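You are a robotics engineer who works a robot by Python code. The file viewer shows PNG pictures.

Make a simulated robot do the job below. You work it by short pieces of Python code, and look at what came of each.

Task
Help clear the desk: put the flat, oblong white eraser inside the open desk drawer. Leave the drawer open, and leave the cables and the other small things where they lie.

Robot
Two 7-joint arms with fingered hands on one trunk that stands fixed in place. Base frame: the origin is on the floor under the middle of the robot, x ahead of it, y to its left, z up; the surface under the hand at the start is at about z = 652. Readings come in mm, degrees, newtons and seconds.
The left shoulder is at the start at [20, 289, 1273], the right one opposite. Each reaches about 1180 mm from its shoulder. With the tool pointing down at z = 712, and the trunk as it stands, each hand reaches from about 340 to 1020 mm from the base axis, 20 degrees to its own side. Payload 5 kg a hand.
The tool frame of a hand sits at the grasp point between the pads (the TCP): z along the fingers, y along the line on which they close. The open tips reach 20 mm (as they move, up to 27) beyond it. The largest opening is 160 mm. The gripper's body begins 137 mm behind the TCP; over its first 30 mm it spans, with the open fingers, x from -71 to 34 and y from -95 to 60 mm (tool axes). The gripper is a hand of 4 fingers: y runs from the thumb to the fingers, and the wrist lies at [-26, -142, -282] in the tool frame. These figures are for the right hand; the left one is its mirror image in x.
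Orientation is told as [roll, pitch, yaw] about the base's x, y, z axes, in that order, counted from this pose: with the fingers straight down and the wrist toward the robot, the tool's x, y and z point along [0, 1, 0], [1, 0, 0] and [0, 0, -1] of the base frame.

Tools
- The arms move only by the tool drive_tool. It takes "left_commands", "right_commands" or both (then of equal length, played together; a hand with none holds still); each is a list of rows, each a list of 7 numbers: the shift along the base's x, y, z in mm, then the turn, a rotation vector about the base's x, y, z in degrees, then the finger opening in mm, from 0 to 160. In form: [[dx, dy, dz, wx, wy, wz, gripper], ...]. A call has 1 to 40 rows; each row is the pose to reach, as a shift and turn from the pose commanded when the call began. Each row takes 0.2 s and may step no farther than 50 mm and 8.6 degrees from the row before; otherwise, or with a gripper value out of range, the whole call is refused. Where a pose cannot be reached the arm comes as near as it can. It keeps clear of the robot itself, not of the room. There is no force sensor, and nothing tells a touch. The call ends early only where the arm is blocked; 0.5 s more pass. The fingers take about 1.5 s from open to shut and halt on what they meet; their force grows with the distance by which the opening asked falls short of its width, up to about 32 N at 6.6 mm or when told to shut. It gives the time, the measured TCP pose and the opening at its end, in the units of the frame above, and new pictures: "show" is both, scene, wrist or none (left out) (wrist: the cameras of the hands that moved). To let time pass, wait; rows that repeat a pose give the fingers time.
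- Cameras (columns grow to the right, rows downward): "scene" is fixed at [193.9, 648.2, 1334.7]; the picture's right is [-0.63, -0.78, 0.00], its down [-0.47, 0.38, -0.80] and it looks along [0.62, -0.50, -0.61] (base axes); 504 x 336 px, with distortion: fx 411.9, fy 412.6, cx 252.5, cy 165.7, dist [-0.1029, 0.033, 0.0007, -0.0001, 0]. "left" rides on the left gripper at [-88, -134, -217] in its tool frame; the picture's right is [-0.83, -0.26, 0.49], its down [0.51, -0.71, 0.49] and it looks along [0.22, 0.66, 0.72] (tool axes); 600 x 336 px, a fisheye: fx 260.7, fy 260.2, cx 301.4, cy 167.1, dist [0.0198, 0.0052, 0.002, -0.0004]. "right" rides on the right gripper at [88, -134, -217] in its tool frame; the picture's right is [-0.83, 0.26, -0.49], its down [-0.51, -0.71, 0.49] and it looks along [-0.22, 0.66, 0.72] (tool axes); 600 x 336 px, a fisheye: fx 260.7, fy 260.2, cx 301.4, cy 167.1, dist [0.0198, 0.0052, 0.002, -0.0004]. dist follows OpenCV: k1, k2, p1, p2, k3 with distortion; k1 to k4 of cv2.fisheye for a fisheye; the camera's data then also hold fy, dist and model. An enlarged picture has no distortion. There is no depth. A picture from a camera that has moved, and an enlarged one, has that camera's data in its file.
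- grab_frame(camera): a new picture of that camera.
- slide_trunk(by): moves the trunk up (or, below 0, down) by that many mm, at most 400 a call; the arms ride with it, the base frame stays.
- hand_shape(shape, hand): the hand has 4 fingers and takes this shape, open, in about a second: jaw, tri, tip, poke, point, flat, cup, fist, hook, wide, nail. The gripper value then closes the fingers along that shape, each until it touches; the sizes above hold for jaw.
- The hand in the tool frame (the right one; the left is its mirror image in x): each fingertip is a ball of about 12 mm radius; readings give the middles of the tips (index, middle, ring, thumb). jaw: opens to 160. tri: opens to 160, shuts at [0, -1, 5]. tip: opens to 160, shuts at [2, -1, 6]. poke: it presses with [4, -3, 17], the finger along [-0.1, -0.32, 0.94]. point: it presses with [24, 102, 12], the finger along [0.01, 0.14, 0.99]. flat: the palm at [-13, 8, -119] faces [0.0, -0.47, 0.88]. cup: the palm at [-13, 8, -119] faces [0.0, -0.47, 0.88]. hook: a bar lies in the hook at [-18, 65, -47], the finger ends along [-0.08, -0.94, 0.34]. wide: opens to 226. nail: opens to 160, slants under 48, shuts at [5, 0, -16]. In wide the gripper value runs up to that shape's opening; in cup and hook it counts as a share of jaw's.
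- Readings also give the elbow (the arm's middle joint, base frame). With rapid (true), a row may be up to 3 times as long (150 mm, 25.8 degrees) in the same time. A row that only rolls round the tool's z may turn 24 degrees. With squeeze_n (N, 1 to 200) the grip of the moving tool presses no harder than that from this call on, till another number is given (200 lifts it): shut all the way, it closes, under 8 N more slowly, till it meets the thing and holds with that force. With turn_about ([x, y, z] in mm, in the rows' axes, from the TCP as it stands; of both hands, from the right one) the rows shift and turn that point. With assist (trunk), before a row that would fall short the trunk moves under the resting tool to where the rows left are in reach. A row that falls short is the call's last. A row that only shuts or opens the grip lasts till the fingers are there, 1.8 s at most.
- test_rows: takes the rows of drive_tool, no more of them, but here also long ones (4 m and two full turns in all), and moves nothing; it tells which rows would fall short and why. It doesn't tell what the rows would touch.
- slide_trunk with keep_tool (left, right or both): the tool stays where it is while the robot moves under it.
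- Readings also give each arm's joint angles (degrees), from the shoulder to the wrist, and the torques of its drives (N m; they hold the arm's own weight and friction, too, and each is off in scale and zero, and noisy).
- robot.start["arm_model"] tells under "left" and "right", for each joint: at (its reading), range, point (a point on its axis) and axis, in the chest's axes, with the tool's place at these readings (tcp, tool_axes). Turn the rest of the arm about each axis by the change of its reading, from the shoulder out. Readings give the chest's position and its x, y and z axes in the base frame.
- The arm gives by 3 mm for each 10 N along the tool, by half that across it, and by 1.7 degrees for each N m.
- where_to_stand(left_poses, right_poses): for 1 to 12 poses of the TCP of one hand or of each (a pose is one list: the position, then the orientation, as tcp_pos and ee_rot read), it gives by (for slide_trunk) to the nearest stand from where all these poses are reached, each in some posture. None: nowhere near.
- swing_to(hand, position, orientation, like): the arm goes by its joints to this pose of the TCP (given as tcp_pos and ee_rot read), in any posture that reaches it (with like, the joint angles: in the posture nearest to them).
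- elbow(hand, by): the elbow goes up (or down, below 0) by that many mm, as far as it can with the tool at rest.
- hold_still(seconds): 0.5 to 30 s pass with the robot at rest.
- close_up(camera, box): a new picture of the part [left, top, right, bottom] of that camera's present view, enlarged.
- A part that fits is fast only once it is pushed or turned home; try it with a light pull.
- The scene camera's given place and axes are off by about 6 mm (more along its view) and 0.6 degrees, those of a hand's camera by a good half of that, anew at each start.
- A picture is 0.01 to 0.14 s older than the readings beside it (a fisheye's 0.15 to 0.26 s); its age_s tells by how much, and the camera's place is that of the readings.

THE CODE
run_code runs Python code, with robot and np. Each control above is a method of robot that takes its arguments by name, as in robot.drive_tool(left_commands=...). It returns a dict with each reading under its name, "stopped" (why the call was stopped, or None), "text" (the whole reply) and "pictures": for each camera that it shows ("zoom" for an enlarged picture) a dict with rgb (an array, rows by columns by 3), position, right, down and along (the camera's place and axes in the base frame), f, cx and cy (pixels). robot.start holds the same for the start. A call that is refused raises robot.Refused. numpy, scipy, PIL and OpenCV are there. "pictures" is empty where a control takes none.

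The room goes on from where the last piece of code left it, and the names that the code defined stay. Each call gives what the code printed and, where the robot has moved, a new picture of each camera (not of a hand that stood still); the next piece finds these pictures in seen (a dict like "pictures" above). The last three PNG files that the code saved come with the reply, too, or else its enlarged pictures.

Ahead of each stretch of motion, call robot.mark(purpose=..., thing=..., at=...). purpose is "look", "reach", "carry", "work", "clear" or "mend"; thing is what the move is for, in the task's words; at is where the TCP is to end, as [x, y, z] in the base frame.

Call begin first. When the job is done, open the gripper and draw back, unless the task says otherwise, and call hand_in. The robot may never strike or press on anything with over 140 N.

Request:
begin()

```text
The code runs in /workdir/runs/start0.
time_s: 0.0
left_tcp_pos: [640.3, 531.6, 975.4]
left_ee_rot: [-0.1, 0.1, 0.1]
left_finger_gap: 159.6
left_shape: jaw
left_fingertips: [[-11.5, 91.6, 5.3], [18.5, 92.2, 5.5], [48.4, 92.5, -0.3], [0.0, -93.3, 3.1]]
left_joint angles: [151.3, 32.1, -14.7, 112.2, -29.8, 2.5, -5.2]
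left_joint torques: [35.22, -20.89, 10.83, -16.31, -0.01, 4.04, -0.07]
left_elbow: [232.3, 532.1, 1583.7]
right_tcp_pos: [707.3, -54.1, 955.1]
right_ee_rot: [0.1, 0.1, 0.1]
right_finger_gap: 159.8
right_shape: jaw
right_fingertips: [[11.6, 91.6, 5.1], [-19.8, 91.8, 6.4], [-48.2, 93.0, 0.0], [-0.3, -93.2, 2.2]]
right_joint angles: [138.3, -11.8, 17.2, 105.9, 71.6, 15.3, -56.2]
right_joint torques: [61.82, 10.55, 7.35, -21.55, -0.39, 2.11, 0.12]
right_elbow: [332.2, -184.3, 1575.3]
trunk travel left (down, up): [-275.0, 415.0]
chest position: [9.9, 4.1, 1272.0]
chest axes: [[1.0, 0.0004, -0.0073], [-0.0004, 1.0, -0.0032], [0.0073, 0.0032, 1.0]]
at 0 s; pictures: scene, right, left
```

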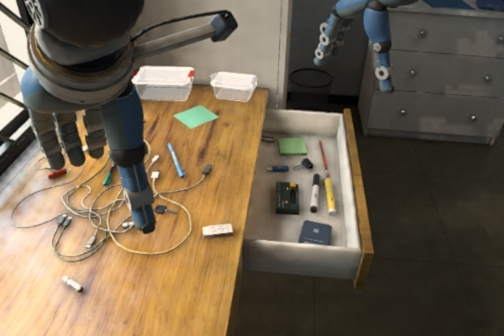

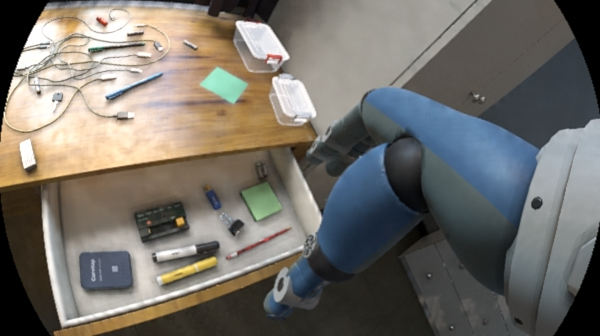

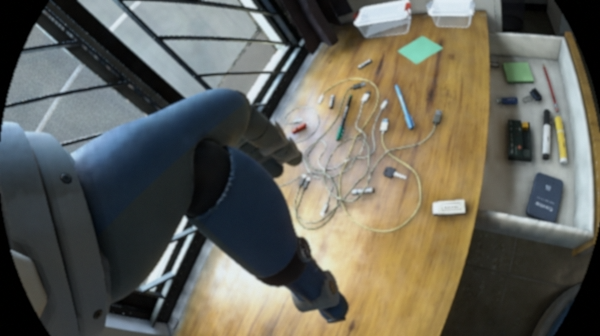

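```python
import numpy as np, cv2
from PIL import Image
print(robot.start.keys())
for k,v in robot.start['pictures'].items():
    print(k,{a:(b if a!='rgb' else b.shape) for a,b in v.items()})
z1=robot.close_up(camera='scene',box=[180,205,255,255])
z2=robot.close_up(camera='left',box=[410,180,490,234])
z3=robot.close_up(camera='right',box=[0,125,80,185])
print(z1['text'])
print({a:(b if a!='rgb' else b.shape) for a,b in z1['pictures']['zoom'].items()})
```

```text
dict_keys(['stopped', 'text', 'time_s', 'left_tcp_pos', 'left_ee_rot', 'left_finger_gap', 'left_shape', 'left_fingertips', 'left_joint angles', 'left_joint torques', 'left_elbow', 'right_tcp_pos', 'right_ee_rot', 'right_finger_gap', 'right_shape', 'right_fingertips', 'right_joint angles', 'right_joint torques', 'right_elbow', 'trunk travel left (down, up)', 'chest position', 'chest axes', 'pictures', 'arm_model'])
scene {'position': array([ 193.9,  648.2, 1334.7]), 'right': array([-0.6283, -0.778 ,  0.    ]), 'down': array([-0.4711,  0.3804, -0.7958]), 'along': array([ 0.6191, -0.5   , -0.6055]), 'f': 411.9, 'cx': 252.5, 'cy': 165.7, 'fy': 412.6, 'dist': array([-1.029e-01,  3.300e-02,  7.000e-04, -1.000e-04,  0.000e+00]), 'model': 'radial', 'age_s': 0.019, 'rgb': (336, 504, 3)}
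right {'position': array([ 573.1,   33.7, 1172.2]), 'right': array([ 0.2611, -0.833 ,  0.4877]), 'down': array([-0.7085, -0.5085, -0.4893]), 'along': array([ 0.6557, -0.2179, -0.723 ]), 'f': 260.7, 'cx': 301.4, 'cy': 167.1, 'fy': 260.2, 'dist': array([ 0.0198,  0.0052,  0.002 , -0.0004]), 'model': 'fisheye', 'age_s': 0.219, 'rgb': (336, 600, 3)}
left {'position': array([ 505.9,  444.4, 1191.4]), 'right': array([-0.2574, -0.8353, -0.4857]), 'down': array([-0.7096,  0.5046, -0.4918]), 'along': array([ 0.656 ,  0.2181, -0.7226]), 'f': 260.7, 'cx': 301.4, 'cy': 167.1, 'fy': 260.2, 'dist': array([ 0.0198,  0.0052,  0.002 , -0.0004]), 'model': 'fisheye', 'age_s': 0.163, 'rgb': (336, 600, 3)}
6.57 times; it has an f, cx and cy of its own
{'position': array([ 193.9,  648.2, 1334.7]), 'right': array([-0.6283, -0.778 ,  0.    ]), 'down': array([-0.4711,  0.3804, -0.7958]), 'along': array([ 0.6191, -0.5   , -0.6055]), 'f': 2705.3, 'cx': 483.6, 'cy': -258.0, 'age_s': 0.019, 'rgb': (332, 504, 3)}
at 0 s; pictures: 002_zoom.png, 003_zoom.png, 004_zoom.png
```

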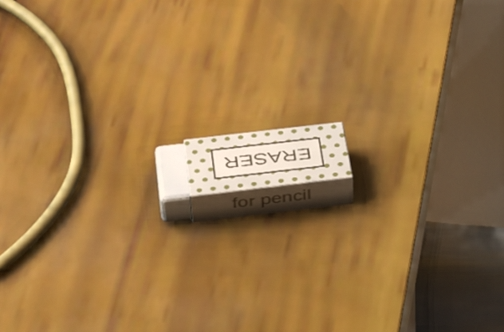

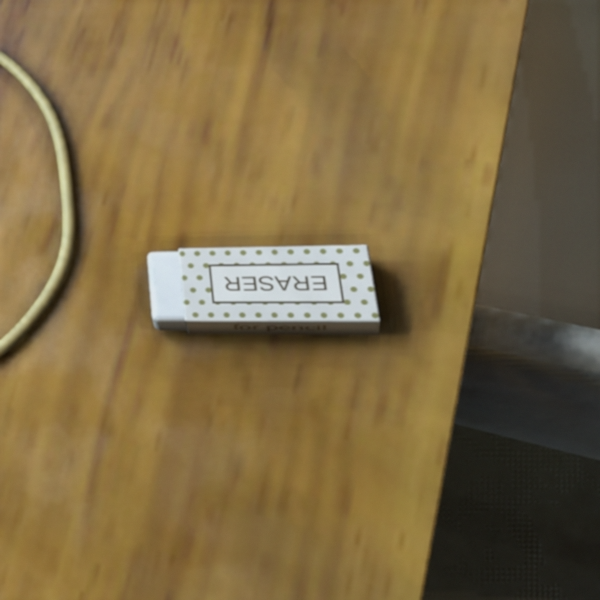

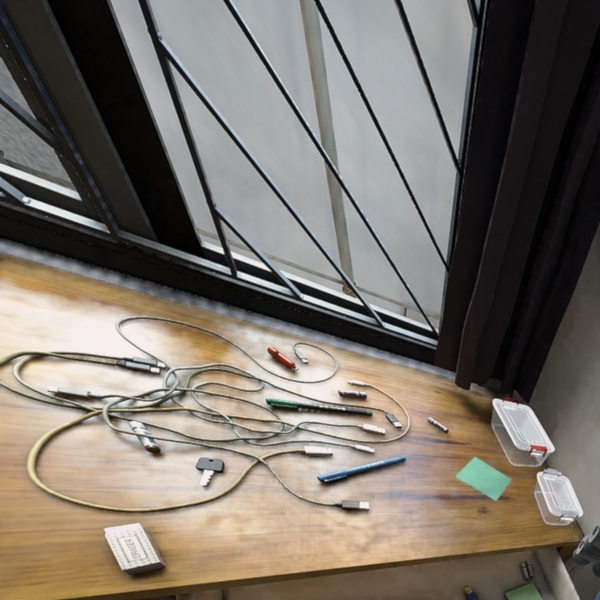

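```python
def ray(p,u,v):
    if 'dist' in p and p.get('model')=='fisheye':
        K=np.array([[p['f'],0,p['cx']],[0,p['fy'],p['cy']],[0,0,1]])
        x,y=cv2.fisheye.undistortPoints(np.array([[[u,v]]],float),K,np.array(p['dist'],float))[0,0]
    elif 'dist' in p:
        K=np.array([[p['f'],0,p['cx']],[0,p['fy'],p['cy']],[0,0,1]])
        x,y=cv2.undistortPoints(np.array([[[u,v]]],float),K,np.array(p['dist'],float))[0,0]
    else:
        x,y=(u-p['cx'])/p['f'],(v-p['cy'])/p['f']
    d=x*np.array(p['right'])+y*np.array(p['down'])+np.array(p['along'])
    return np.array(p['position'],float),d/np.linalg.norm(d)
def onz(p,u,v,z):
    o,d=ray(p,u,v); return o+d*(z-o[2])/d[2]
def tri(*obs):
    A=np.zeros((3,3));b=np.zeros(3);R=[ray(*o) for o in obs]
    for o,d in R:
        M=np.eye(3)-np.outer(d,d);A+=M;b+=M@o
    X=np.linalg.solve(A,b)
    return X.round(1),[round(float(np.linalg.norm(np.cross(X-o,d))),1) for o,d in R]
def proj(p,X):
    X=np.array(X,float)-p['position'];c=np.array([X@p['right'],X@p['down'],X@p['along']])
    if 'dist' in p:
        K=np.array([[p['f'],0,p['cx']],[0,p['fy'],p['cy']],[0,0,1]])
        if p['model']=='fisheye':
            return cv2.fisheye.projectPoints(c.reshape(1,1,3),np.zeros(3),np.zeros(3),K,np.array(p['dist'],float))[0].ravel()
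        return cv2.projectPoints(c.reshape(1,1,3),np.zeros(3),np.zeros(3),K,np.array(p['dist'],float))[0].ravel()
    return np.array([p['f']*c[0]/c[2]+p['cx'],p['f']*c[1]/c[2]+p['cy']])
Z1,Z2,Z3=[z['pictures']['zoom'] for z in (z1,z2,z3)]
S=robot.start['pictures']
print('sleeve top corners')
for a,b in [((184,140),(179,248)),((342,122),(366,245)),((352,175),(380,320)),((190,196),(186,321)),((156,147),(148,253)),((161,201),(152,320))]:
    print(tri((Z1,*a),(Z2,*b)), onz(Z1,*a,664).round(1), onz(Z2,*b,664).round(1))
print('bottom', tri((Z1,353,204),(Z2,380,333)),tri((Z1,192,221),(Z2,188,333)))
z4=robot.close_up(camera='scene',box=[235,95,385,295])
z5=robot.close_up(camera='right',box=[30,140,330,336])
z6=robot.close_up(camera='left',box=[470,20,600,260])
Z4,Z5,Z6=[z['pictures']['zoom'] for z in (z4,z5,z6)]
```

```text
sleeve top corners
(array([658.6, 376.3, 790.5]), [3.0, 3.0]) [768.8 316.  664. ] [704.5 351.6 664. ]
(array([636.8, 338.6, 791.1]), [2.3, 2.3]) [741.7 268.7 664. ] [676.9 302.4 664. ]
(array([618.7, 348.4, 791.1]), [2.4, 2.4]) [719.4 281.  664. ] [653.  315.2 664. ]
(array([640. , 386.7, 790.4]), [3.1, 3.1]) [745.9 329.  664. ] [680.  365.2 664. ]
(array([661.4, 383.7, 790.2]), [3.0, 3.0]) [772.1 325.3 664. ] [707.9 361.4 664. ]
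(array([644.6, 393.4, 789. ]), [2.9, 2.9]) [750.1 337.8 664. ] [685.5 374.4 664. ]
bottom (array([619.4, 347.7, 778.6]), [2.7, 2.7]) (array([640.2, 386.7, 780.4]), [3.1, 3.1])
at 0 s; pictures: 005_zoom.png, 006_zoom.png, 007_zoom.png
```

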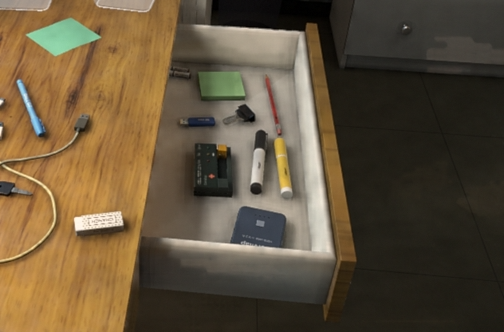

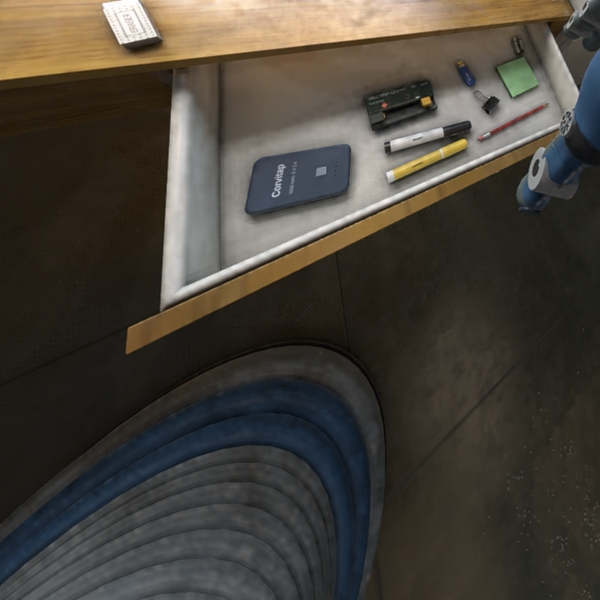

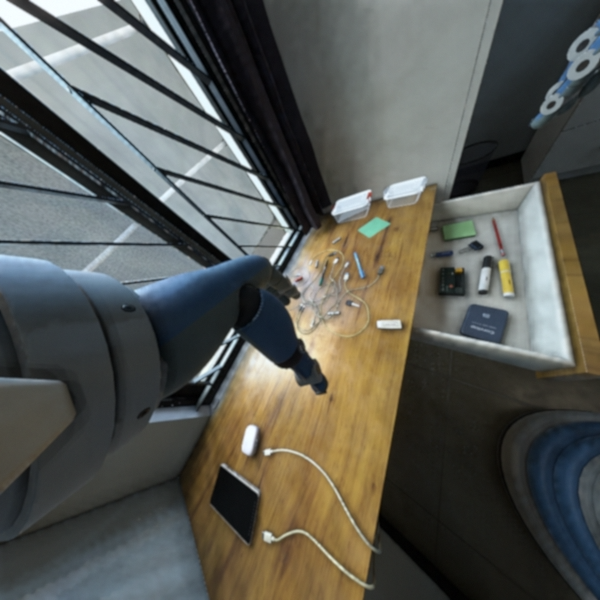

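```python
z7=robot.close_up(camera='right',box=[10,138,46,174])
z8=robot.close_up(camera='right',box=[50,180,210,310])
z9=robot.close_up(camera='scene',box=[240,170,375,290])
Z7,Z8,Z9=[z['pictures']['zoom'] for z in (z7,z8,z9)]
for z in (z7,z8,z9): print(z['text'])
```

```text
4.85 times; it has an f, cx and cy of its own
1.85 times; it has an f, cx and cy of its own
2.72 times; it has an f, cx and cy of its own
at 0 s; pictures: 008_zoom.png, 009_zoom.png, 010_zoom.png
```

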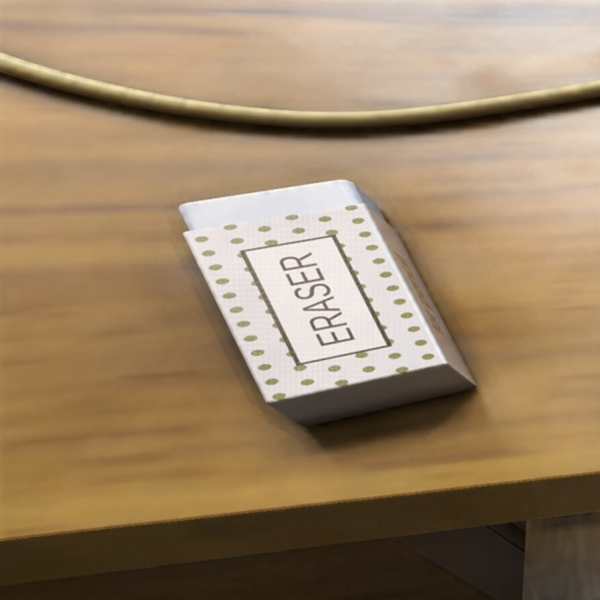

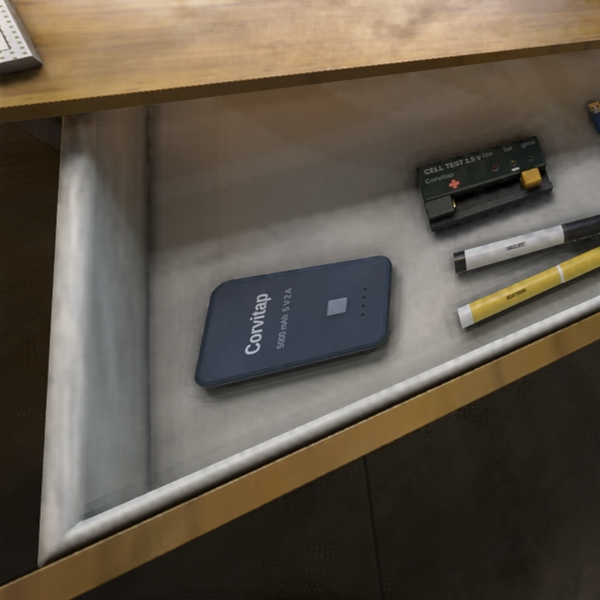

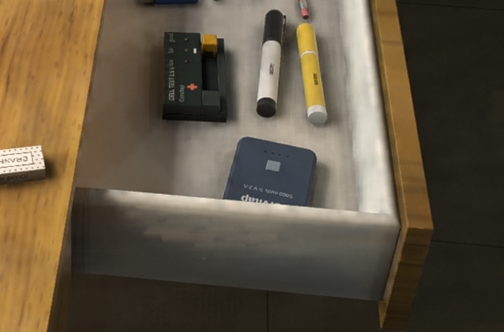

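```python
print('eraser')
P=[((184,140),(179,248),(365,204)),((342,122),(366,245),(448,364)),((352,175),(380,320),(267,402)),((190,196),(186,321),(183,232))]
for a,b,c in P:
    print(tri((Z1,*a),(Z2,*b),(Z7,*c)), tri((Z2,*b),(Z7,*c)), tri((Z1,*a),(Z7,*c)))
print('bottom',tri((Z1,353,204),(Z2,380,333),(Z7,304,426)),tri((Z2,380,333),(Z7,304,426)))
print('free end',tri((Z2,148,253),(Z7,352,181)),tri((Z2,152,320),(Z7,179,206)))
print('powerbank sq',tri((Z8,337,306),(Z9,273,165)))
print('tester cross',tri((Z8,454,184),(Z9,193,87)))
print('tester corner',tri((Z8,433,232),(Z9,226,122)))
print('yellow end',tri((Z8,463,317),(Z9,317,115)))
print('rim corner',tri((Z8,40,565),(Z9,400,216)))
print('front corner',tri((Z5,127,354),(Z9,433,228)),tri((Z5,128,327),(Z9,401,226)))
def topview(p,z,x0=450,x1=1250,y0=-250,y1=550,s=1.0):
    xs=np.arange(x1,x0,-1/s); ys=np.arange(y1,y0,-1/s)
    X,Y=np.meshgrid(xs,ys,indexing='ij')
    W=np.stack([X,Y,np.full_like(X,z)],-1).reshape(-1,3)-p['position']
    c=np.stack([W@p['right'],W@p['down'],W@p['along']],-1)
    if 'dist' in p:
        K=np.array([[p['f'],0,p['cx']],[0,p['fy'],p['cy']],[0,0,1]])
        if p['model']=='fisheye': uv=cv2.fisheye.projectPoints(c.reshape(-1,1,3),np.zeros(3),np.zeros(3),K,np.array(p['dist'],float))[0]
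        else: uv=cv2.projectPoints(c.reshape(-1,1,3),np.zeros(3),np.zeros(3),K,np.array(p['dist'],float))[0]
    else: uv=np.stack([p['f']*c[:,0]/c[:,2]+p['cx'],p['f']*c[:,1]/c[:,2]+p['cy']],-1)
    uv=uv.reshape(*X.shape,2).astype(np.float32)
    im=cv2.remap(np.ascontiguousarray(p['rgb']),uv[...,0],uv[...,1],cv2.INTER_CUBIC)
    for x in range(int(np.ceil(x0/100)*100),x1,100):
        r=int((x1-x)*s);cv2.line(im,(0,r),(im.shape[1],r),(0,255,255),1);cv2.putText(im,str(x),(2,r-2),0,.45,(0,255,255))
    for y in range(int(np.ceil(y0/100)*100),y1,100):
        r=int((y1-y)*s);cv2.line(im,(r,0),(r,im.shape[0]),(0,255,255),1);cv2.putText(im,str(y),(r+2,12),0,.45,(0,255,255))
    return im
Image.fromarray(topview(S['right'],652)).save('t1.png')
Image.fromarray(topview(S['right'],778)).save('t2.png')
Image.fromarray(topview(S['left'],778)).save('t3.png')
```

```text
eraser
(array([668.8, 369.9, 772.3]), [5.6, 4.7, 2.2]) (array([667.5, 370. , 767.8]), [1.9, 1.9]) (array([671.4, 369.4, 772.7]), [3.5, 3.5])
(array([646.7, 330.4, 772.2]), [5.2, 4.7, 2.2]) (array([645.4, 330.4, 767.7]), [2.0, 2.0]) (array([649.3, 329.7, 772.6]), [3.1, 3.1])
(array([627.5, 340.9, 772.9]), [5.4, 4.7, 2.3]) (array([626. , 340.9, 768.3]), [2.0, 2.0]) (array([630.2, 340.2, 773.2]), [3.3, 3.3])
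(array([649.4, 380.8, 772.5]), [5.7, 5.0, 2.4]) (array([648. , 381. , 767.8]), [2.1, 2.1]) (array([652.2, 380.2, 772.8]), [3.5, 3.5])
bottom (array([627.4, 340.9, 761.9]), [5.1, 4.6, 2.0]) (array([625.9, 340.6, 758. ]), [2.1, 2.1])
free end (array([671. , 377.5, 765.9]), [2.0, 2.0]) (array([652.7, 388.1, 766. ]), [1.9, 1.9])
powerbank sq (array([598.9, 137.3, 669.4]), [2.2, 2.2])
tester cross (array([707.2, 126.3, 671.5]), [1.8, 1.8])
tester corner (array([670.8, 118.8, 651.9]), [2.4, 2.4])
yellow end (array([622. ,  57.9, 660.4]), [2.2, 2.2])
rim corner (array([469.8, 152.2, 733.5]), [2.4, 2.4])
front corner (array([446.6, 147.6, 738.9]), [2.0, 2.0]) (array([460.3, 161.9, 738.4]), [3.8, 3.8])
at 0 s; pictures: t1.png, t2.png, t3.png
```

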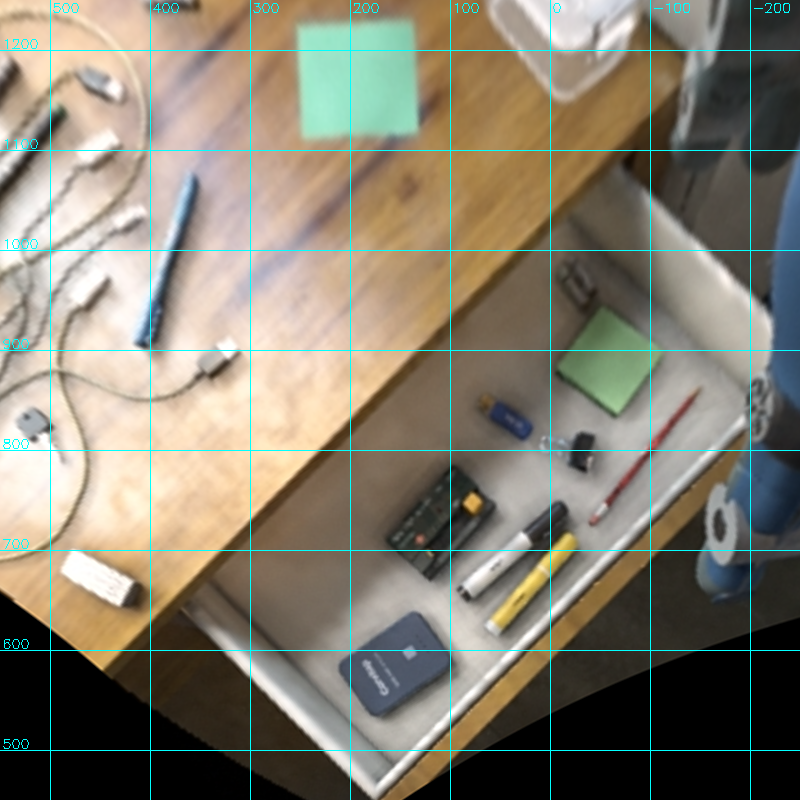

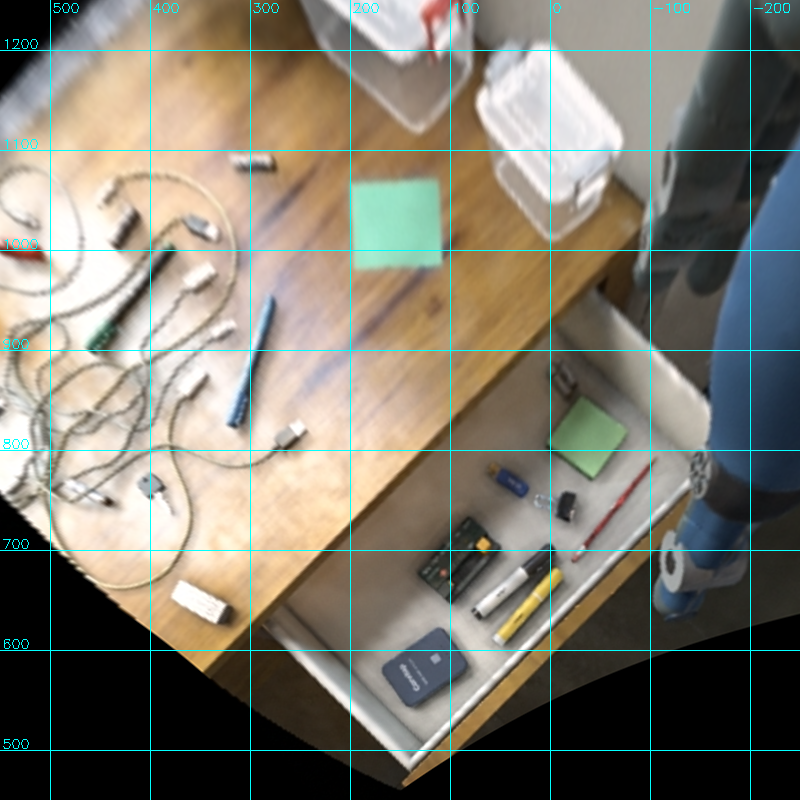

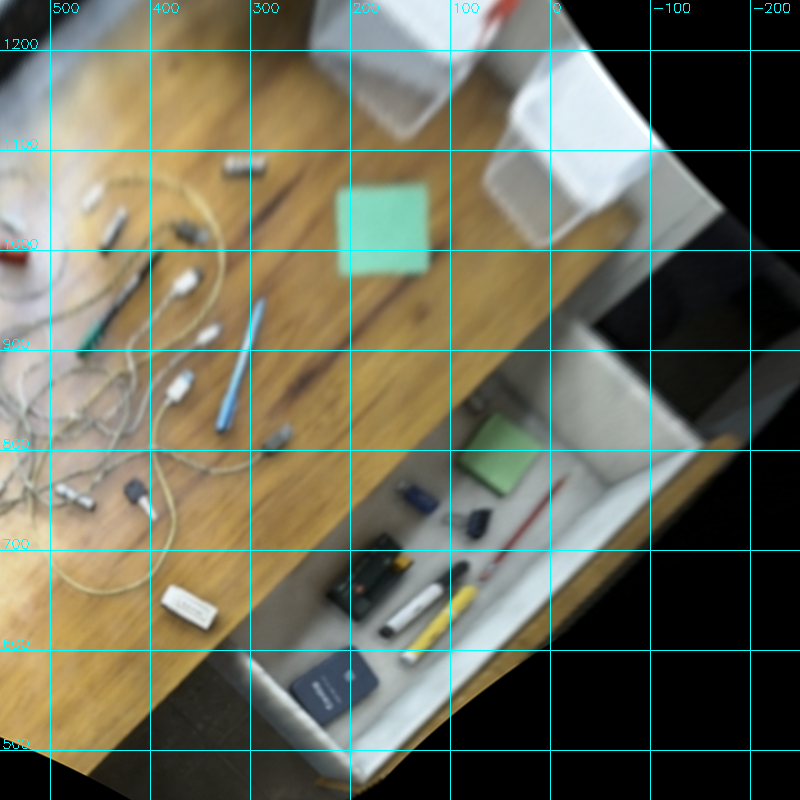

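```python
print('desk edge')
E=[onz(Z7,0,541,758),onz(Z7,599,473,758),onz(Z8,0,108,758),onz(Z8,599,41,758),onz(Z2,527,0,758),onz(Z2,420,599,758),onz(Z4,181,0,761),onz(Z4,124,331,761)]
for e in E: print(e.round(1))
E=np.array(E)[:6,:2];c=E.mean(0);U=np.linalg.svd(E-c)[2][0];U*=np.sign(U[0]);V=np.array([U[1],-U[0]])
print(U,V,np.degrees(np.arctan2(U[1],U[0])))
O=c+U*((np.array([469.8,152.2])-c)@U)
print('O',O)
def uv(X): return np.array([(X[:2]-O)@U,(X[:2]-O)@V,X[2]]).round(1)
def xy(u,v,z): return np.array([*(O+u*U+v*V),z])
for n,pts in dict(rimouter=[(62,117,736),(40,565,736)],riminner=[(78,117,736),(82,518,736),(599,288,736)],floor=[(148,110,652),(152,490,652)],bank=[(212,283,664),(390,256,664),(388,345,664),(194,388,664)],tester=[(416,168,670),(539,137,670),(433,232,652),(553,195,652)],markers=[(455,262,660),(463,317,660)]).items():
    print(n,[tuple(uv(onz(Z8,*p))) for p in pts])
def drawview(p,z,u0=-60,u1=560,v0=-120,v1=300,s=1.6):
    us=np.arange(u0,u1,1/s); vs=np.arange(v0,v1,1/s)
    Vv,Uu=np.meshgrid(vs,us,indexing='ij')
    XY=O+Uu[...,None]*U+Vv[...,None]*V
    W=np.concatenate([XY,np.full_like(Uu,z)[...,None]],-1).reshape(-1,3)-p['position']
    c=np.stack([W@p['right'],W@p['down'],W@p['along']],-1)
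    if 'dist' in p:
        K=np.array([[p['f'],0,p['cx']],[0,p['fy'],p['cy']],[0,0,1]])
        if p['model']=='fisheye': q=cv2.fisheye.projectPoints(c.reshape(-1,1,3),np.zeros(3),np.zeros(3),K,np.array(p['dist'],float))[0]
        else: q=cv2.projectPoints(c.reshape(-1,1,3),np.zeros(3),np.zeros(3),K,np.array(p['dist'],float))[0]
    else: q=np.stack([p['f']*c[:,0]/c[:,2]+p['cx'],p['f']*c[:,1]/c[:,2]+p['cy']],-1)
    q=q.reshape(*Uu.shape,2).astype(np.float32)
    im=cv2.remap(np.ascontiguousarray(p['rgb']),q[...,0],q[...,1],cv2.INTER_CUBIC)
    for v in range(int(np.ceil(v0/50)*50),v1,50):
        r=int((v-v0)*s);cv2.line(im,(0,r),(im.shape[1],r),(0,255,255),1);cv2.putText(im,str(v),(2,r-2),0,.45,(0,255,255))
    for u in range(int(np.ceil(u0/50)*50),u1,50):
        r=int((u-u0)*s);cv2.line(im,(r,0),(r,im.shape[0]),(0,255,255),1);cv2.putText(im,str(u),(r+2,12),0,.45,(0,255,255))
    return im
Image.fromarray(drawview(S['right'],655)).save('t1.png')
Image.fromarray(drawview(S['right'],737)).save('t2.png')
print(robot.start['arm_model']['left'])
```

```text
desk edge
[591.9 349.5 758. ]
[641.5 300.5 758. ]
[619.9 321.6 758. ]
[855.3  87.8 758. ]
[689.3 248.7 758. ]
[563.3 374.9 758. ]
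[1025.9  -82.4  761. ]
[527.1 420.  761. ]
[ 0.71034835 -0.70385028] [-0.70385028 -0.71034835] -44.73673494564142
O [628.26710874 312.13010392]
rimouter [(np.float64(0.1), np.float64(-2.5), np.float64(736.0)), (np.float64(0.3), np.float64(227.6), np.float64(736.0))]
riminner [(np.float64(6.0), np.float64(-1.1), np.float64(736.0)), (np.float64(11.7), np.float64(216.0), np.float64(736.0)), (np.float64(261.1), np.float64(212.6), np.float64(736.0))]
floor [(np.float64(9.2), np.float64(-45.3), np.float64(652.0)), (np.float64(9.2), np.float64(213.3), np.float64(652.0))]
bank [(np.float64(40.0), np.float64(103.0), np.float64(664.0)), (np.float64(135.4), np.float64(121.6), np.float64(664.0)), (np.float64(125.9), np.float64(186.2), np.float64(664.0)), (np.float64(30.2), np.float64(166.5), np.float64(664.0))]
tester [(np.float64(162.3), np.float64(55.1), np.float64(670.0)), (np.float64(263.1), np.float64(51.5), np.float64(670.0)), (np.float64(165.6), np.float64(109.8), np.float64(652.0)), (np.float64(264.7), np.float64(108.2), np.float64(652.0))]
markers [(np.float64(176.1), np.float64(142.1), np.float64(660.0)), (np.float64(173.9), np.float64(187.1), np.float64(660.0))]
{'at': [151.29, 32.1, -14.71, 112.22, -29.78, 2.52, -5.22], 'range': [[-66.0, 170.0], [-23.0, 147.0], [-147.0, 147.0], [2.0, 144.0], [-164.0, 164.0], [-115.0, 115.0], [-172.0, 172.0]], 'point': [[10.7, 204.1, 1.7], [10.7, 285.0, 1.9], [64.6, 355.9, 102.2], [217.6, 529.1, 316.3], [317.1, 549.0, 224.9], [479.1, 549.2, -4.3], [512.8, 549.4, -47.8]], 'axis': [[0.0, -1.0, -0.0032], [-0.8805, -0.0015, 0.474], [-0.4016, -0.529, -0.7476], [-0.4672, 0.8204, -0.3296], [-0.5773, -0.0007, 0.8165], [0.0729, -0.9961, 0.0506], [-0.6126, -0.0047, 0.7904]], 'slides': [False, False, False, False, False, False, False], 'tcp': [625.4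, 524.3, -284.5], 'tool_axes': [[-0.001, 1.0, 0.0051], [0.9999, 0.0009, 0.0135], [0.0135, 0.0051, -0.9999]]}
at 0 s; pictures: t1.png, t2.png
```

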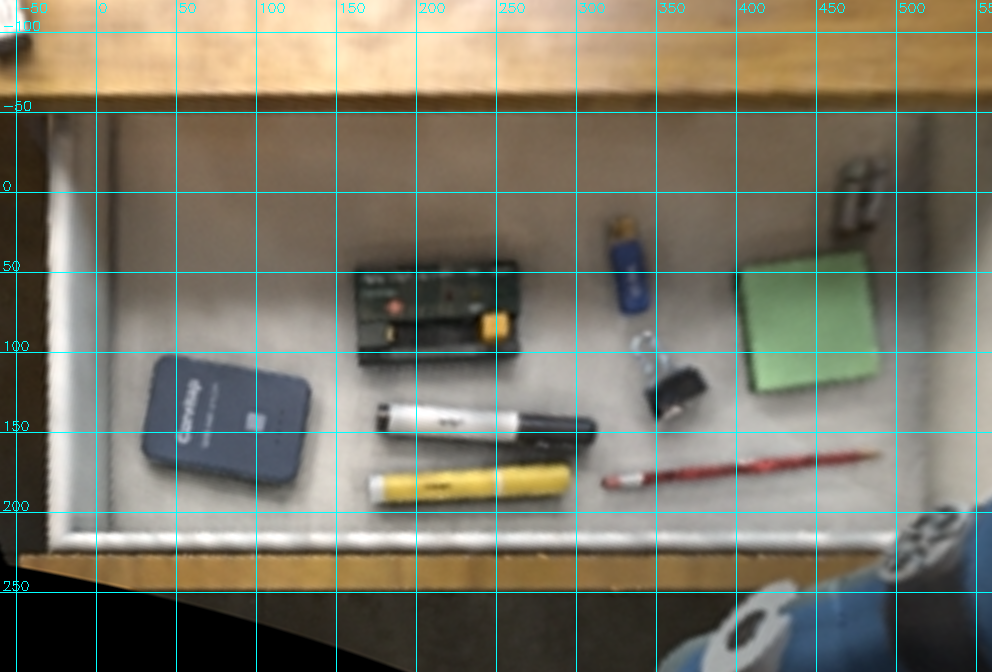

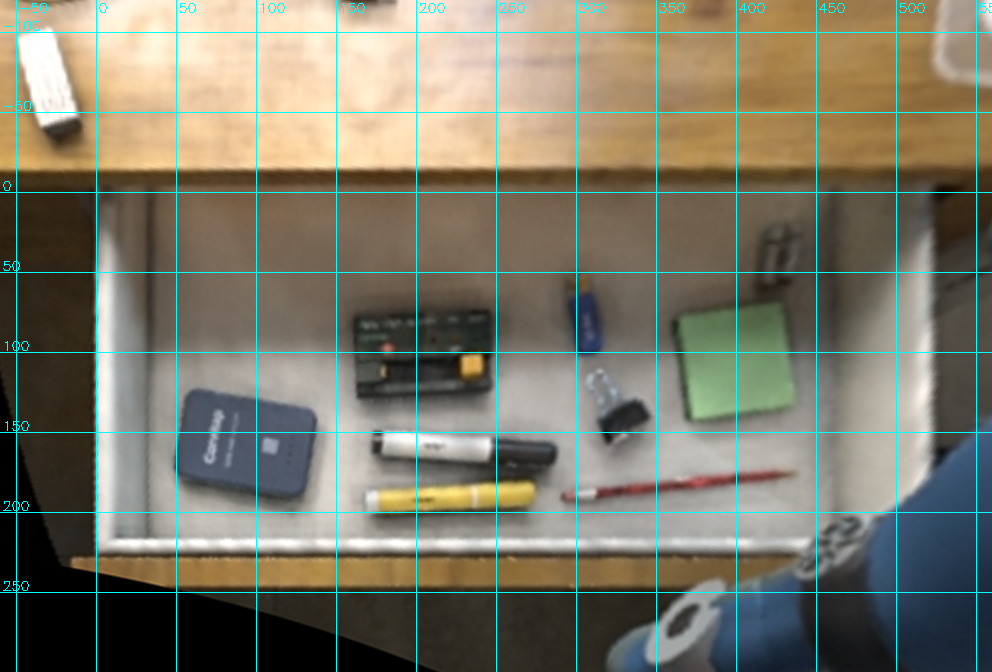

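```python
from scipy.spatial.transform import Rotation as Rot
R0=np.array([[0,1,0],[1,0,0],[0,0,-1]],float).T
def Rof(e): return Rot.from_euler('xyz',e,degrees=True)
last=robot.start
def pose(r=None):
    r=r or last
    return np.array(r['left_tcp_pos'],float),Rof(r['left_ee_rot'])
def rows_to(p1,R1,g0,g1,n,base=None):
    p0,Ra=base or pose()
    w=(R1*Ra.inv()).as_rotvec(degrees=True);d=np.array(p1,float)-p0
    out=[]
    for i in range(1,n+1):
        t=i/n;s=t*t*(3-2*t)
        out.append([*(d*s),*(w*s),g0+(g1-g0)*min(1,t*1.15)])
    return [[float(x) for x in r] for r in out]
yaw=-29.0
rows=rows_to([647,360,815],Rof([0,0,yaw]),160,36,10)
print(robot.test_rows(left_commands=rows)['text'])
print(robot.where_to_stand(left_poses=[[647,360,750,0,0,-29],[*xy(100,70,645),0,0,-45]])['text'])
robot.mark(purpose='reach',thing='white eraser',at=[647,360,815])
last=robot.hand_shape(shape='nail',hand='left')
print(last['text'])
```

```text
every row is in reach
left fingertips at the last pose, as now bent (base frame): [[719.0, 304.0, 811.0], [735.0, 330.0, 810.0], [750.0, 355.0, 816.0], [564.0, 403.0, 813.0]]
by: 0.0
time_s: 0.9
left_tcp_pos: [640.0, 531.2, 975.7]
left_ee_rot: [-0.1, 0.1, 0.2]
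left_finger_gap: 151.9
left_shape: nail
left_fingertips: [[-0.1, 91.6, 4.2], [15.2, -5.0, -66.3], [45.2, -11.1, -82.7], [0.0, -93.3, 3.1]]
left_joint angles: [151.3, 32.0, -14.8, 112.2, -29.7, 2.5, -5.1]
left_joint torques: [35.3, -20.93, 10.97, -15.97, -0.07, 3.81, 0.06]
left_elbow: [230.0, 531.4, 1584.2]
right_tcp_pos: [707.2, -55.9, 955.5]
right_ee_rot: [0.0, 0.2, 0.2]
right_finger_gap: 159.8
right_shape: jaw
right_fingertips: [[11.6, 91.6, 5.1], [-19.8, 91.8, 6.4], [-48.2, 93.0, 0.0], [-0.3, -93.2, 2.2]]
right_joint angles: [138.5, -12.2, 16.9, 105.8, 72.3, 14.9, -56.6]
right_joint torques: [61.62, 11.32, 7.45, -21.94, -0.41, 2.16, 0.19]
right_elbow: [331.8, -184.9, 1577.5]
trunk travel left (down, up): [-275.0, 415.0]
chest position: [9.5, 3.9, 1272.0]
chest axes: [[1.0, 0.0, -0.0071], [0.0, 1.0, -0.0031], [0.0071, 0.0031, 1.0]]
at 1 s; pictures: scene, left
```

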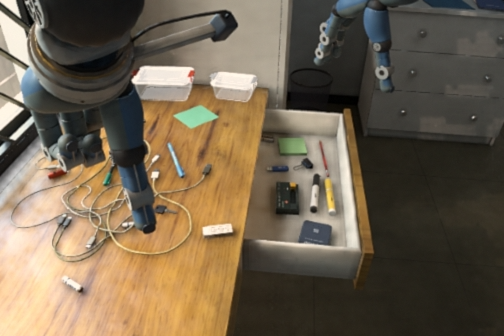

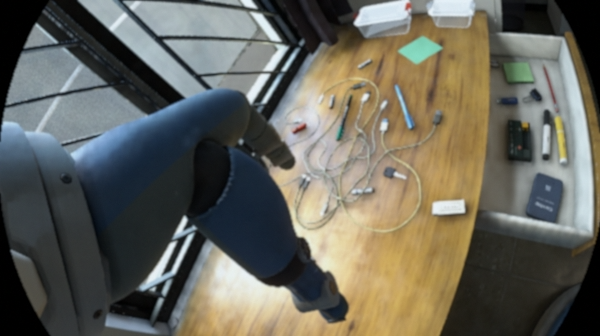

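```python
rows=rows_to([647,360,808],Rof([0,0,yaw]),152,36,10)
robot.mark(purpose='reach',thing='white eraser',at=[647,360,808])
last=robot.drive_tool(left_commands=rows,show='both')
print(last['text'])
```

```text
time_s: 5.0
left_tcp_pos: [646.0, 357.4, 809.4]
left_ee_rot: [0.0, -0.3, -29.2]
left_finger_gap: 36.5
left_shape: nail
left_fingertips: [[-5.5, 31.2, -15.3], [16.3, -4.8, -74.0], [44.5, -10.8, -87.3], [-3.1, -32.0, -16.6]]
left_joint angles: [125.1, 34.5, 5.9, 108.9, -42.6, 11.3, -16.5]
left_joint torques: [40.89, -11.47, 13.24, -9.62, -0.22, 3.74, -0.13]
left_elbow: [341.8, 538.6, 1457.8]
right_tcp_pos: [707.7, -54.6, 954.2]
right_ee_rot: [0.0, 0.2, 0.1]
right_finger_gap: 159.8
right_shape: jaw
right_fingertips: [[11.6, 91.6, 5.1], [-19.8, 91.8, 6.4], [-48.2, 93.0, 0.0], [-0.3, -93.2, 2.2]]
right_joint angles: [138.4, -12.3, 17.0, 105.8, 72.4, 14.9, -56.5]
right_joint torques: [62.63, 10.11, 6.94, -21.58, -0.22, 2.04, 0.23]
right_elbow: [333.4, -185.7, 1579.3]
left joints allow a turn about the tool's z of: [180.0, -80.0]
trunk travel left (down, up): [-275.0, 415.0]
chest position: [9.9, 2.7, 1272.5]
chest axes: [[1.0, 0.0, -0.0077], [0.0, 1.0, -0.0026], [0.0077, 0.0026, 1.0]]
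at 5 s; pictures: scene, left
```

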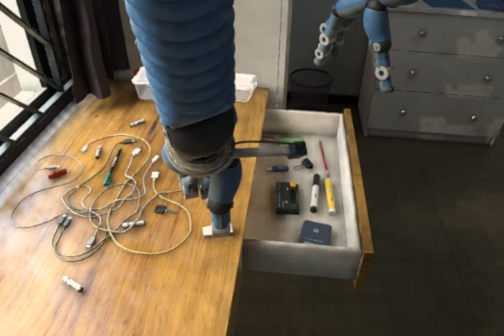

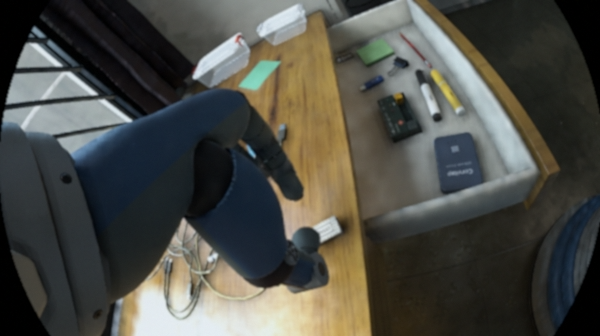

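```python
a=robot.close_up(camera='left',box=[265,170,365,270])['pictures']['zoom']
b=robot.close_up(camera='scene',box=[165,165,285,245])['pictures']['zoom']
c_=robot.close_up(camera='right',box=[0,60,100,175])['pictures']['zoom']
A1,B1,C1=a,b,c_
def tips(r=None):
    r=r or last
    p,R=pose(r);M=R.as_matrix()@R0
    return [p+M@np.array(t) for t in r['left_fingertips']]
T=tips();print(np.round(T,1))
for p in (A1,B1,C1):
    print([proj(p,t).round(0) for t in T], proj(p,[626,340.9,768.3]).round(0),proj(p,[645.4,330.4,767.7]).round(0))
```

```text
[[670.5 337.4 824.9]
 [649.4 374.2 883.4]
 [657.9 401.7 896.6]
 [616.5 370.3 825.8]]
[array([143., 106.]), array([-138.,  196.]), array([-354.,  290.]), array([216., 416.])] [422. 345.] [384. 253.]
[array([238., 144.]), array([187., 102.]), array([116.,  94.]), array([248., 243.])] [295. 292.] [287. 258.]
[array([148., 526.]), array([-16., 457.]), array([-74., 408.]), array([  0., 541.])] [122. 589.] [162. 581.]
at 5 s; pictures: 017_zoom.png, 018_zoom.png, 019_zoom.png
```

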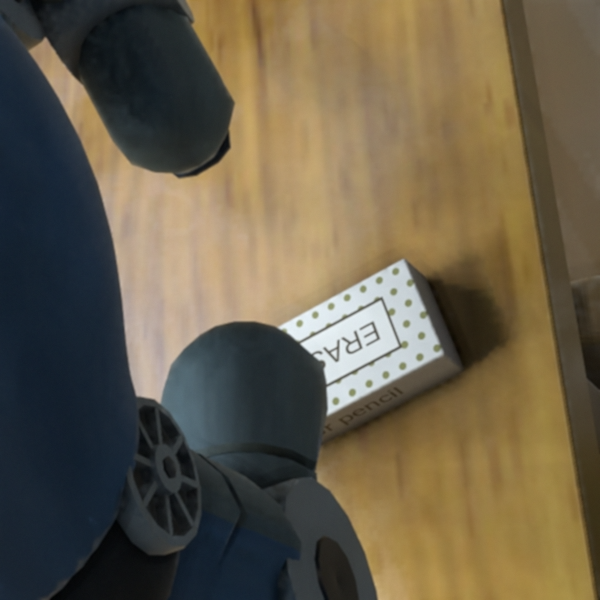

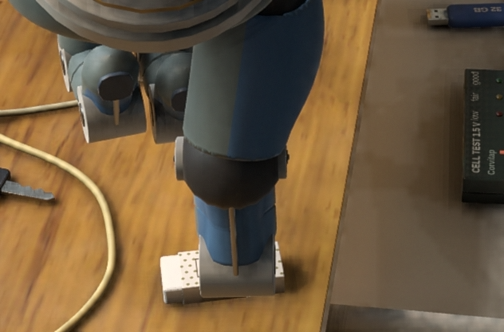

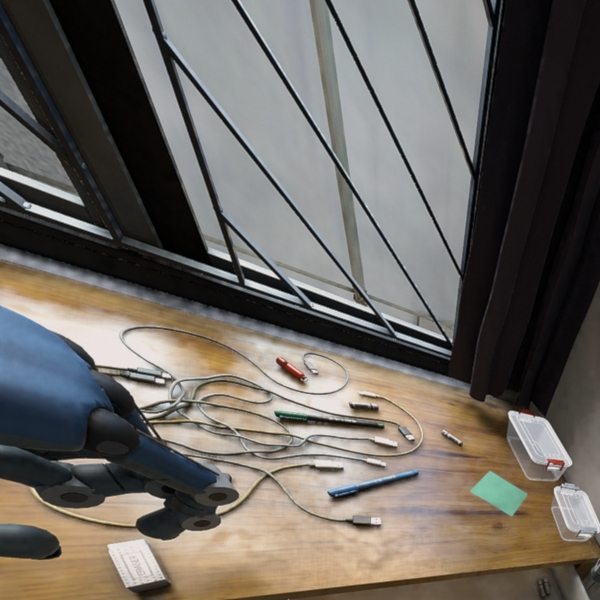

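```python
C2=robot.close_up(camera='right',box=[8,118,48,172])['pictures']['zoom']
C3=robot.close_up(camera='right',box=[2,100,30,170])['pictures']['zoom']
for p in (C2,C3):
    print([proj(p,t).round(0) for t in T], proj(p,[626,340.9,768.3]).round(0),proj(p,[645.4,330.4,767.7]).round(0))
print(tri((A1,404,259),(Z2,366,245)),tri((A1,404,259),(Z2,366,245),(Z7,448,364)),tri((A1,404,259),(Z7,448,364)))
print(tri((A1,444,354),(Z2,380,320)),tri((A1,444,354),(Z2,380,320),(Z7,267,402)),tri((A1,444,354),(Z7,267,402)))
print(tri((A1,463,369),(Z2,380,333)),tri((A1,463,369),(Z2,380,333),(Z7,304,426)),tri((A1,463,369),(Z7,304,426)))
```

```text
[array([379., 224.]), array([-272.,  -48.]), array([-499., -243.]), array([-205.,  286.])] [277. 475.] [433. 442.]
[array([150., 534.]), array([-16., 464.]), array([-75., 414.]), array([  1., 550.])] [124. 598.] [164. 590.]
(array([645.7, 328.4, 759.8]), [0.2, 0.2]) (array([644.6, 330. , 766.1]), [2.7, 0.8, 3.5]) (array([645.1, 330.1, 765.8]), [3.1, 3.1])
(array([625.8, 339.1, 760.1]), [0.5, 0.5]) (array([625. , 340.6, 766.6]), [2.9, 0.7, 3.5]) (array([625.5, 340.9, 766.1]), [3.2, 3.2])
(array([625.3, 339.1, 750.9]), [0.5, 0.5]) (array([625. , 340.3, 756.4]), [2.7, 0.9, 3.5]) (array([625.6, 340.7, 755.8]), [3.1, 3.1])
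at 5 s; pictures: 020_zoom.png, 021_zoom.png
```

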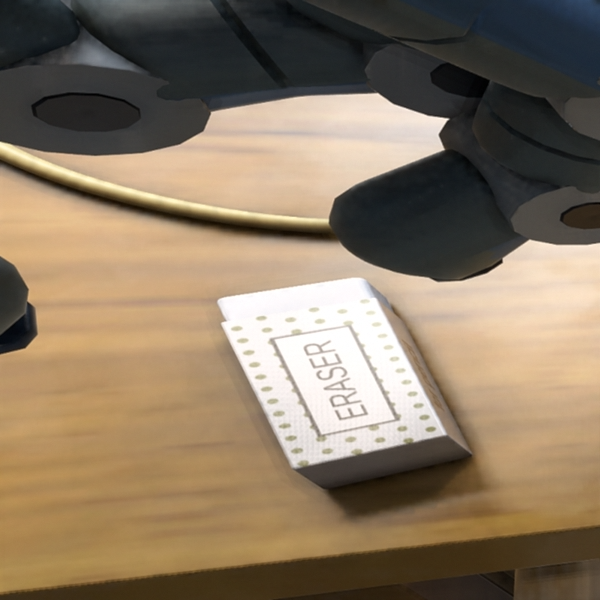

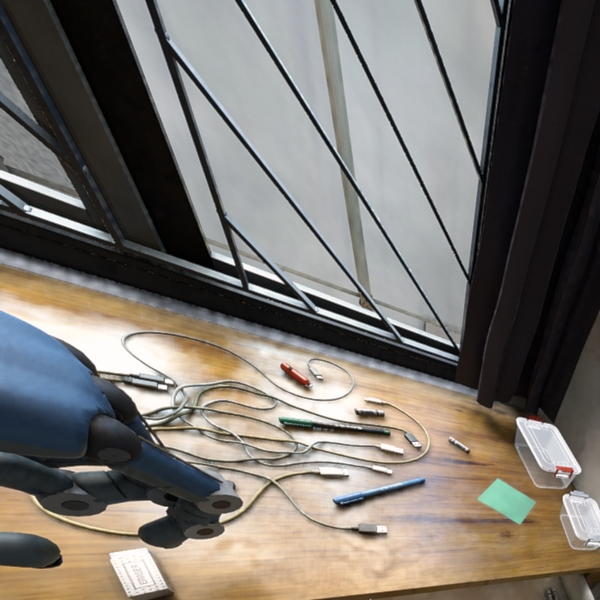

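```python
A2=robot.close_up(camera='left',box=[365,70,495,200])['pictures']['zoom']
A3=robot.close_up(camera='left',box=[225,15,405,115])['pictures']['zoom']
C4=robot.close_up(camera='right',box=[190,55,300,235])['pictures']['zoom']
```

```text
at 5 s; pictures: 022_zoom.png, 023_zoom.png, 024_zoom.png
```

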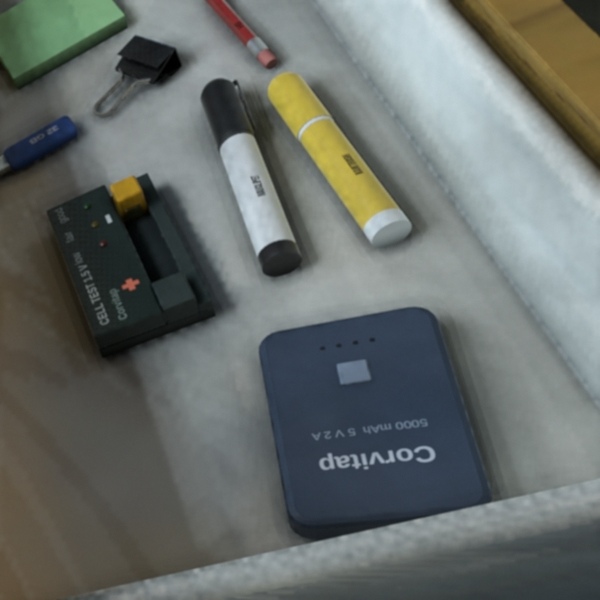

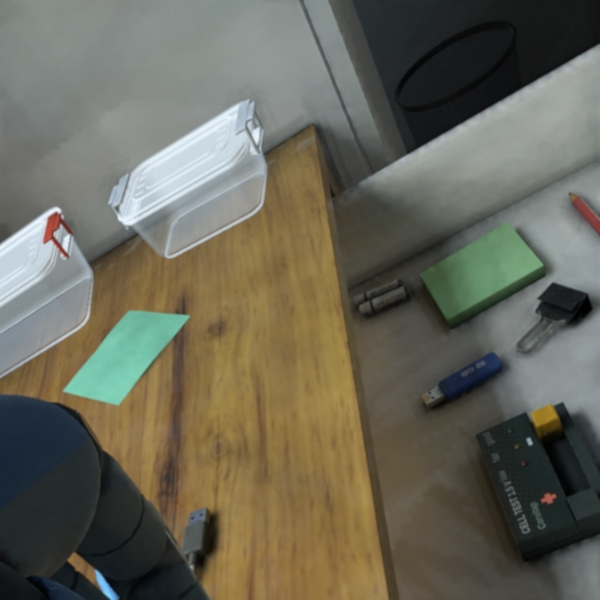

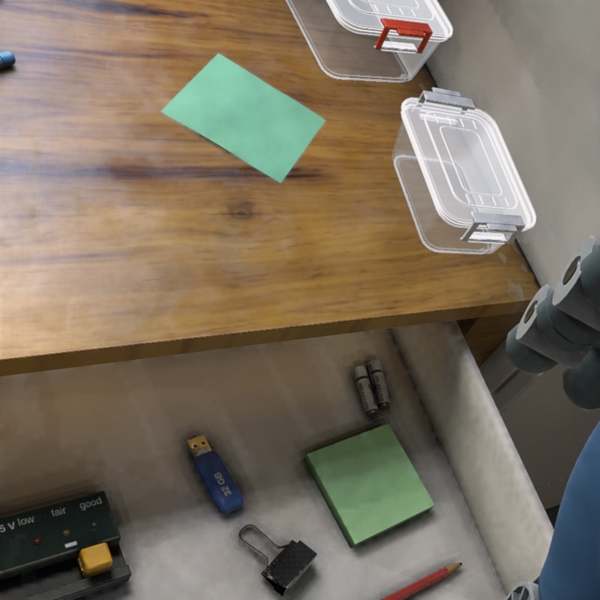

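```python
from scipy.optimize import least_squares
# obs: (picture, cam, pose id, u, v)
pts={
'e1':[(Z1,'s',0,184,140),(Z2,'l',0,179,248),(Z7,'r',0,365,204),(C2,'r',1,378,297)],
'e2':[(Z1,'s',0,342,122),(Z2,'l',0,366,245),(Z7,'r',0,448,364),(A1,'l',1,404,259),(C2,'r',1,447,435)],
'e3':[(Z1,'s',0,352,175),(Z2,'l',0,380,320),(Z7,'r',0,267,402),(A1,'l',1,444,354),(C2,'r',1,294,469)],
'e4':[(Z1,'s',0,190,196),(Z2,'l',0,186,321),(Z7,'r',0,183,232),(C2,'r',1,222,323)],
'e3b':[(Z1,'s',0,353,204),(Z2,'l',0,380,333),(Z7,'r',0,304,426),(A1,'l',1,463,369),(C2,'r',1,328,489)],
'sq':[(Z8,'r',0,337,306),(Z9,'s',0,273,165),(A2,'l',1,354,372)],
'cross':[(Z8,'r',0,454,184),(Z9,'s',0,193,87),(A2,'l',1,131,285),(A3,'l',1,548,498)],
'tcb':[(Z8,'r',0,433,232),(Z9,'s',0,226,122),(A2,'l',1,215,315)],
'n1':[(A3,'l',1,190,316),(C4,'r',1,281,182),(Z4,'s',0,101,37)],
'n2':[(A3,'l',1,129,310),(C4,'r',1,326,121),(Z4,'s',0,70,17)],
'n3':[(A3,'l',1,63,391),(C4,'r',1,219,53),(Z4,'s',0,25,35)],
'n4':[(A3,'l',1,118,405),(C4,'r',1,162,111),(Z4,'s',0,55,56)],
'g1':[(A3,'l',1,507,223),(C4,'r',1,434,505),(Z4,'s',0,241,72)],
'g2':[(A3,'l',1,420,274),(C4,'r',1,387,424),(Z4,'s',0,198,72)],
}
names=list(pts)
X0=np.array([tri(*[(o[0],o[3],o[4]) for o in pts[n]])[0] for n in names])
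pid={('l',0):0,('l',1):1,('r',0):2,('r',1):3}
def corr(p,cam,k,x):
    i='slr'.index(cam);t=x[6*i:6*i+3];w=x[6*i+3:6*i+6]
    M=np.stack([p['right'],p['down'],p['along']],1)
    q=dict(p);pos=p['position']+M@t;M2=M@Rot.from_rotvec(w,degrees=True).as_matrix()
    if cam!='s' and k is not None:
        j=18+6*pid[(cam,k)];pos=pos+x[j:j+3];M2=Rot.from_rotvec(x[j+3:j+6],degrees=True).as_matrix()@M2
    q['position']=pos;q['right'],q['down'],q['along']=M2.T
    return q
def res(x):
    r=[];X=x[42:].reshape(-1,3)
    for n,P_ in zip(names,X):
        for p,cam,k,u,v in pts[n]:
            r+=list((proj(corr(p,cam,k,x),P_)-[u,v])/1.2)
    r+=list(x[0:3]/[3.5,3.5,6])+list(x[3:6]/.4)
    for i in (1,2): r+=list(x[6*i:6*i+3]/2.2)+list(x[6*i+3:6*i+6]/.25)
    for j in range(4): r+=list(x[18+6*j:21+6*j]/.7)+list(x[21+6*j:24+6*j]/.08)
    g=dict(zip(names,X))
    for n in ('e2','e3','e4'): r.append((g[n][2]-g['e1'][2])/.3)
    for n in ('n1','n2','n3','n4'): r.append((g[n][2]-g['e3b'][2])/1.5)
    return np.array(r)
sol=least_squares(res,np.r_[np.zeros(42),X0.ravel()],loss='soft_l1')
xs=sol.x;cov=np.linalg.inv(sol.jac.T@sol.jac);sd=np.sqrt(np.diag(cov))
print(sol.cost,xs[:18].round(2).reshape(3,6))
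for n,P_,s_ in zip(names,xs[42:].reshape(-1,3),sd[42:].reshape(-1,3)): print(n,P_.round(1),s_.round(1))
G=dict(zip(names,xs[42:].reshape(-1,3)))
zt=G['e1'][2]
fe=[onz(corr(Z2,'l',0,xs),148,253,zt-.5),onz(corr(Z2,'l',0,xs),152,320,zt-.5)]
print(fe)
ctr=(G['e2']+G['e3']+fe[0]+fe[1])/4;ax=G['e1']+G['e4']-G['e2']-G['e3']
print(ctr,np.degrees(np.arctan2(ax[1],ax[0])),np.linalg.norm(G['e2']-G['e3']))
for p,cam,k in ((A1,'l',1),(C2,'r',1)): print([proj(corr(p,cam,k,xs),t).round(0) for t in T])
```

```text
15.224317782179103 [[ 5.700e-01  1.185e+01 -5.050e+00  2.100e-01  2.100e-01 -5.500e-01]
 [-1.650e+00  2.000e-01  2.700e-01 -8.000e-02 -1.800e-01  3.000e-02]
 [ 5.000e-02  1.350e+00 -1.530e+00 -2.500e-01 -1.400e-01  1.000e-02]]
e1 [666.6 371.6 766.4] [2.3 2.  3.4]
e2 [644.3 331.8 766.3] [2.2 1.9 3.4]
e3 [624.8 342.4 766.6] [2.1 1.9 3.4]
e4 [647.  382.6 766.4] [2.2 2.  3.4]
e3b [624.9 342.3 756. ] [2.1 1.9 3.5]
sq [592.8 136.7 663.8] [2.3 2.4 4.2]
cross [702.8 125.7 665.6] [2.8 2.5 4.3]
tcb [665.5 118.  646.4] [2.6 2.6 4.4]
n1 [1002.   109.7  755.9] [5.1 3.  3.6]
n2 [1090.1  112.4  755.8] [6.2 3.2 3.7]
n3 [1086.8  204.9  755.7] [5.9 2.9 3.7]
n4 [999.1 201.5 755.7] [5.  2.7 3.6]
g1 [ 888.3 -113.6  656.2] [4.9 4.6 5.3]
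g2 [932.3 -52.1 657.9] [5.2 4.1 5.1]
[array([669.58666445, 379.5334396 , 765.86857029]), array([651.42687958, 390.04650967, 765.86857029])]
[647.53413297 360.9373363  766.16108278] 60.91048956320121 22.237753691449228
[array([161., 102.]), array([-116.,  191.]), array([-332.,  285.]), array([236., 411.])]
[array([402., 217.]), array([-233.,  -53.]), array([-456., -245.]), array([-167.,  278.])]
at 5 s; pictures: none, as the robot has not moved
```

```python
C5=robot.close_up(camera='right',box=[10,95,60,150])['pictures']['zoom']
A4=robot.close_up(camera='left',box=[270,215,350,305])['pictures']['zoom']
B2=robot.close_up(camera='scene',box=[160,130,260,245])['pictures']['zoom']
p,R=pose();M=R.as_matrix()@R0
def ontool(pic,u,v,axis,val):
    o,d=ray(pic,u,v);o=M.T@(o-p);d=M.T@d
    return (o+d*(val-o[axis])/d[axis]).round(1)
cc=corr(C1,'r',1,xs)
for n,q in dict(tip=(148,526),dip=(203,523),dip_out=(220,521),dip_low=(200,531),pip=(222,494),pip_out=(240,494),mcp=(113,447),thumbtip=(60,548)).items(): print(n,ontool(cc,*q,0,-18))
```

```text
tip [-18.   30.2 -27.6]
dip [-18.   58.8 -21.8]
dip_out [-18.   69.2 -21.3]
dip_low [-18.   53.4 -11.7]
pip [-18.   81.5 -55.4]
pip_out [-18.   92.  -53.2]
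mcp [ -18.    48.1 -107.9]
thumbtip [-18.  -15.  -16.7]
at 5 s; pictures: 025_zoom.png, 026_zoom.png, 027_zoom.png
```

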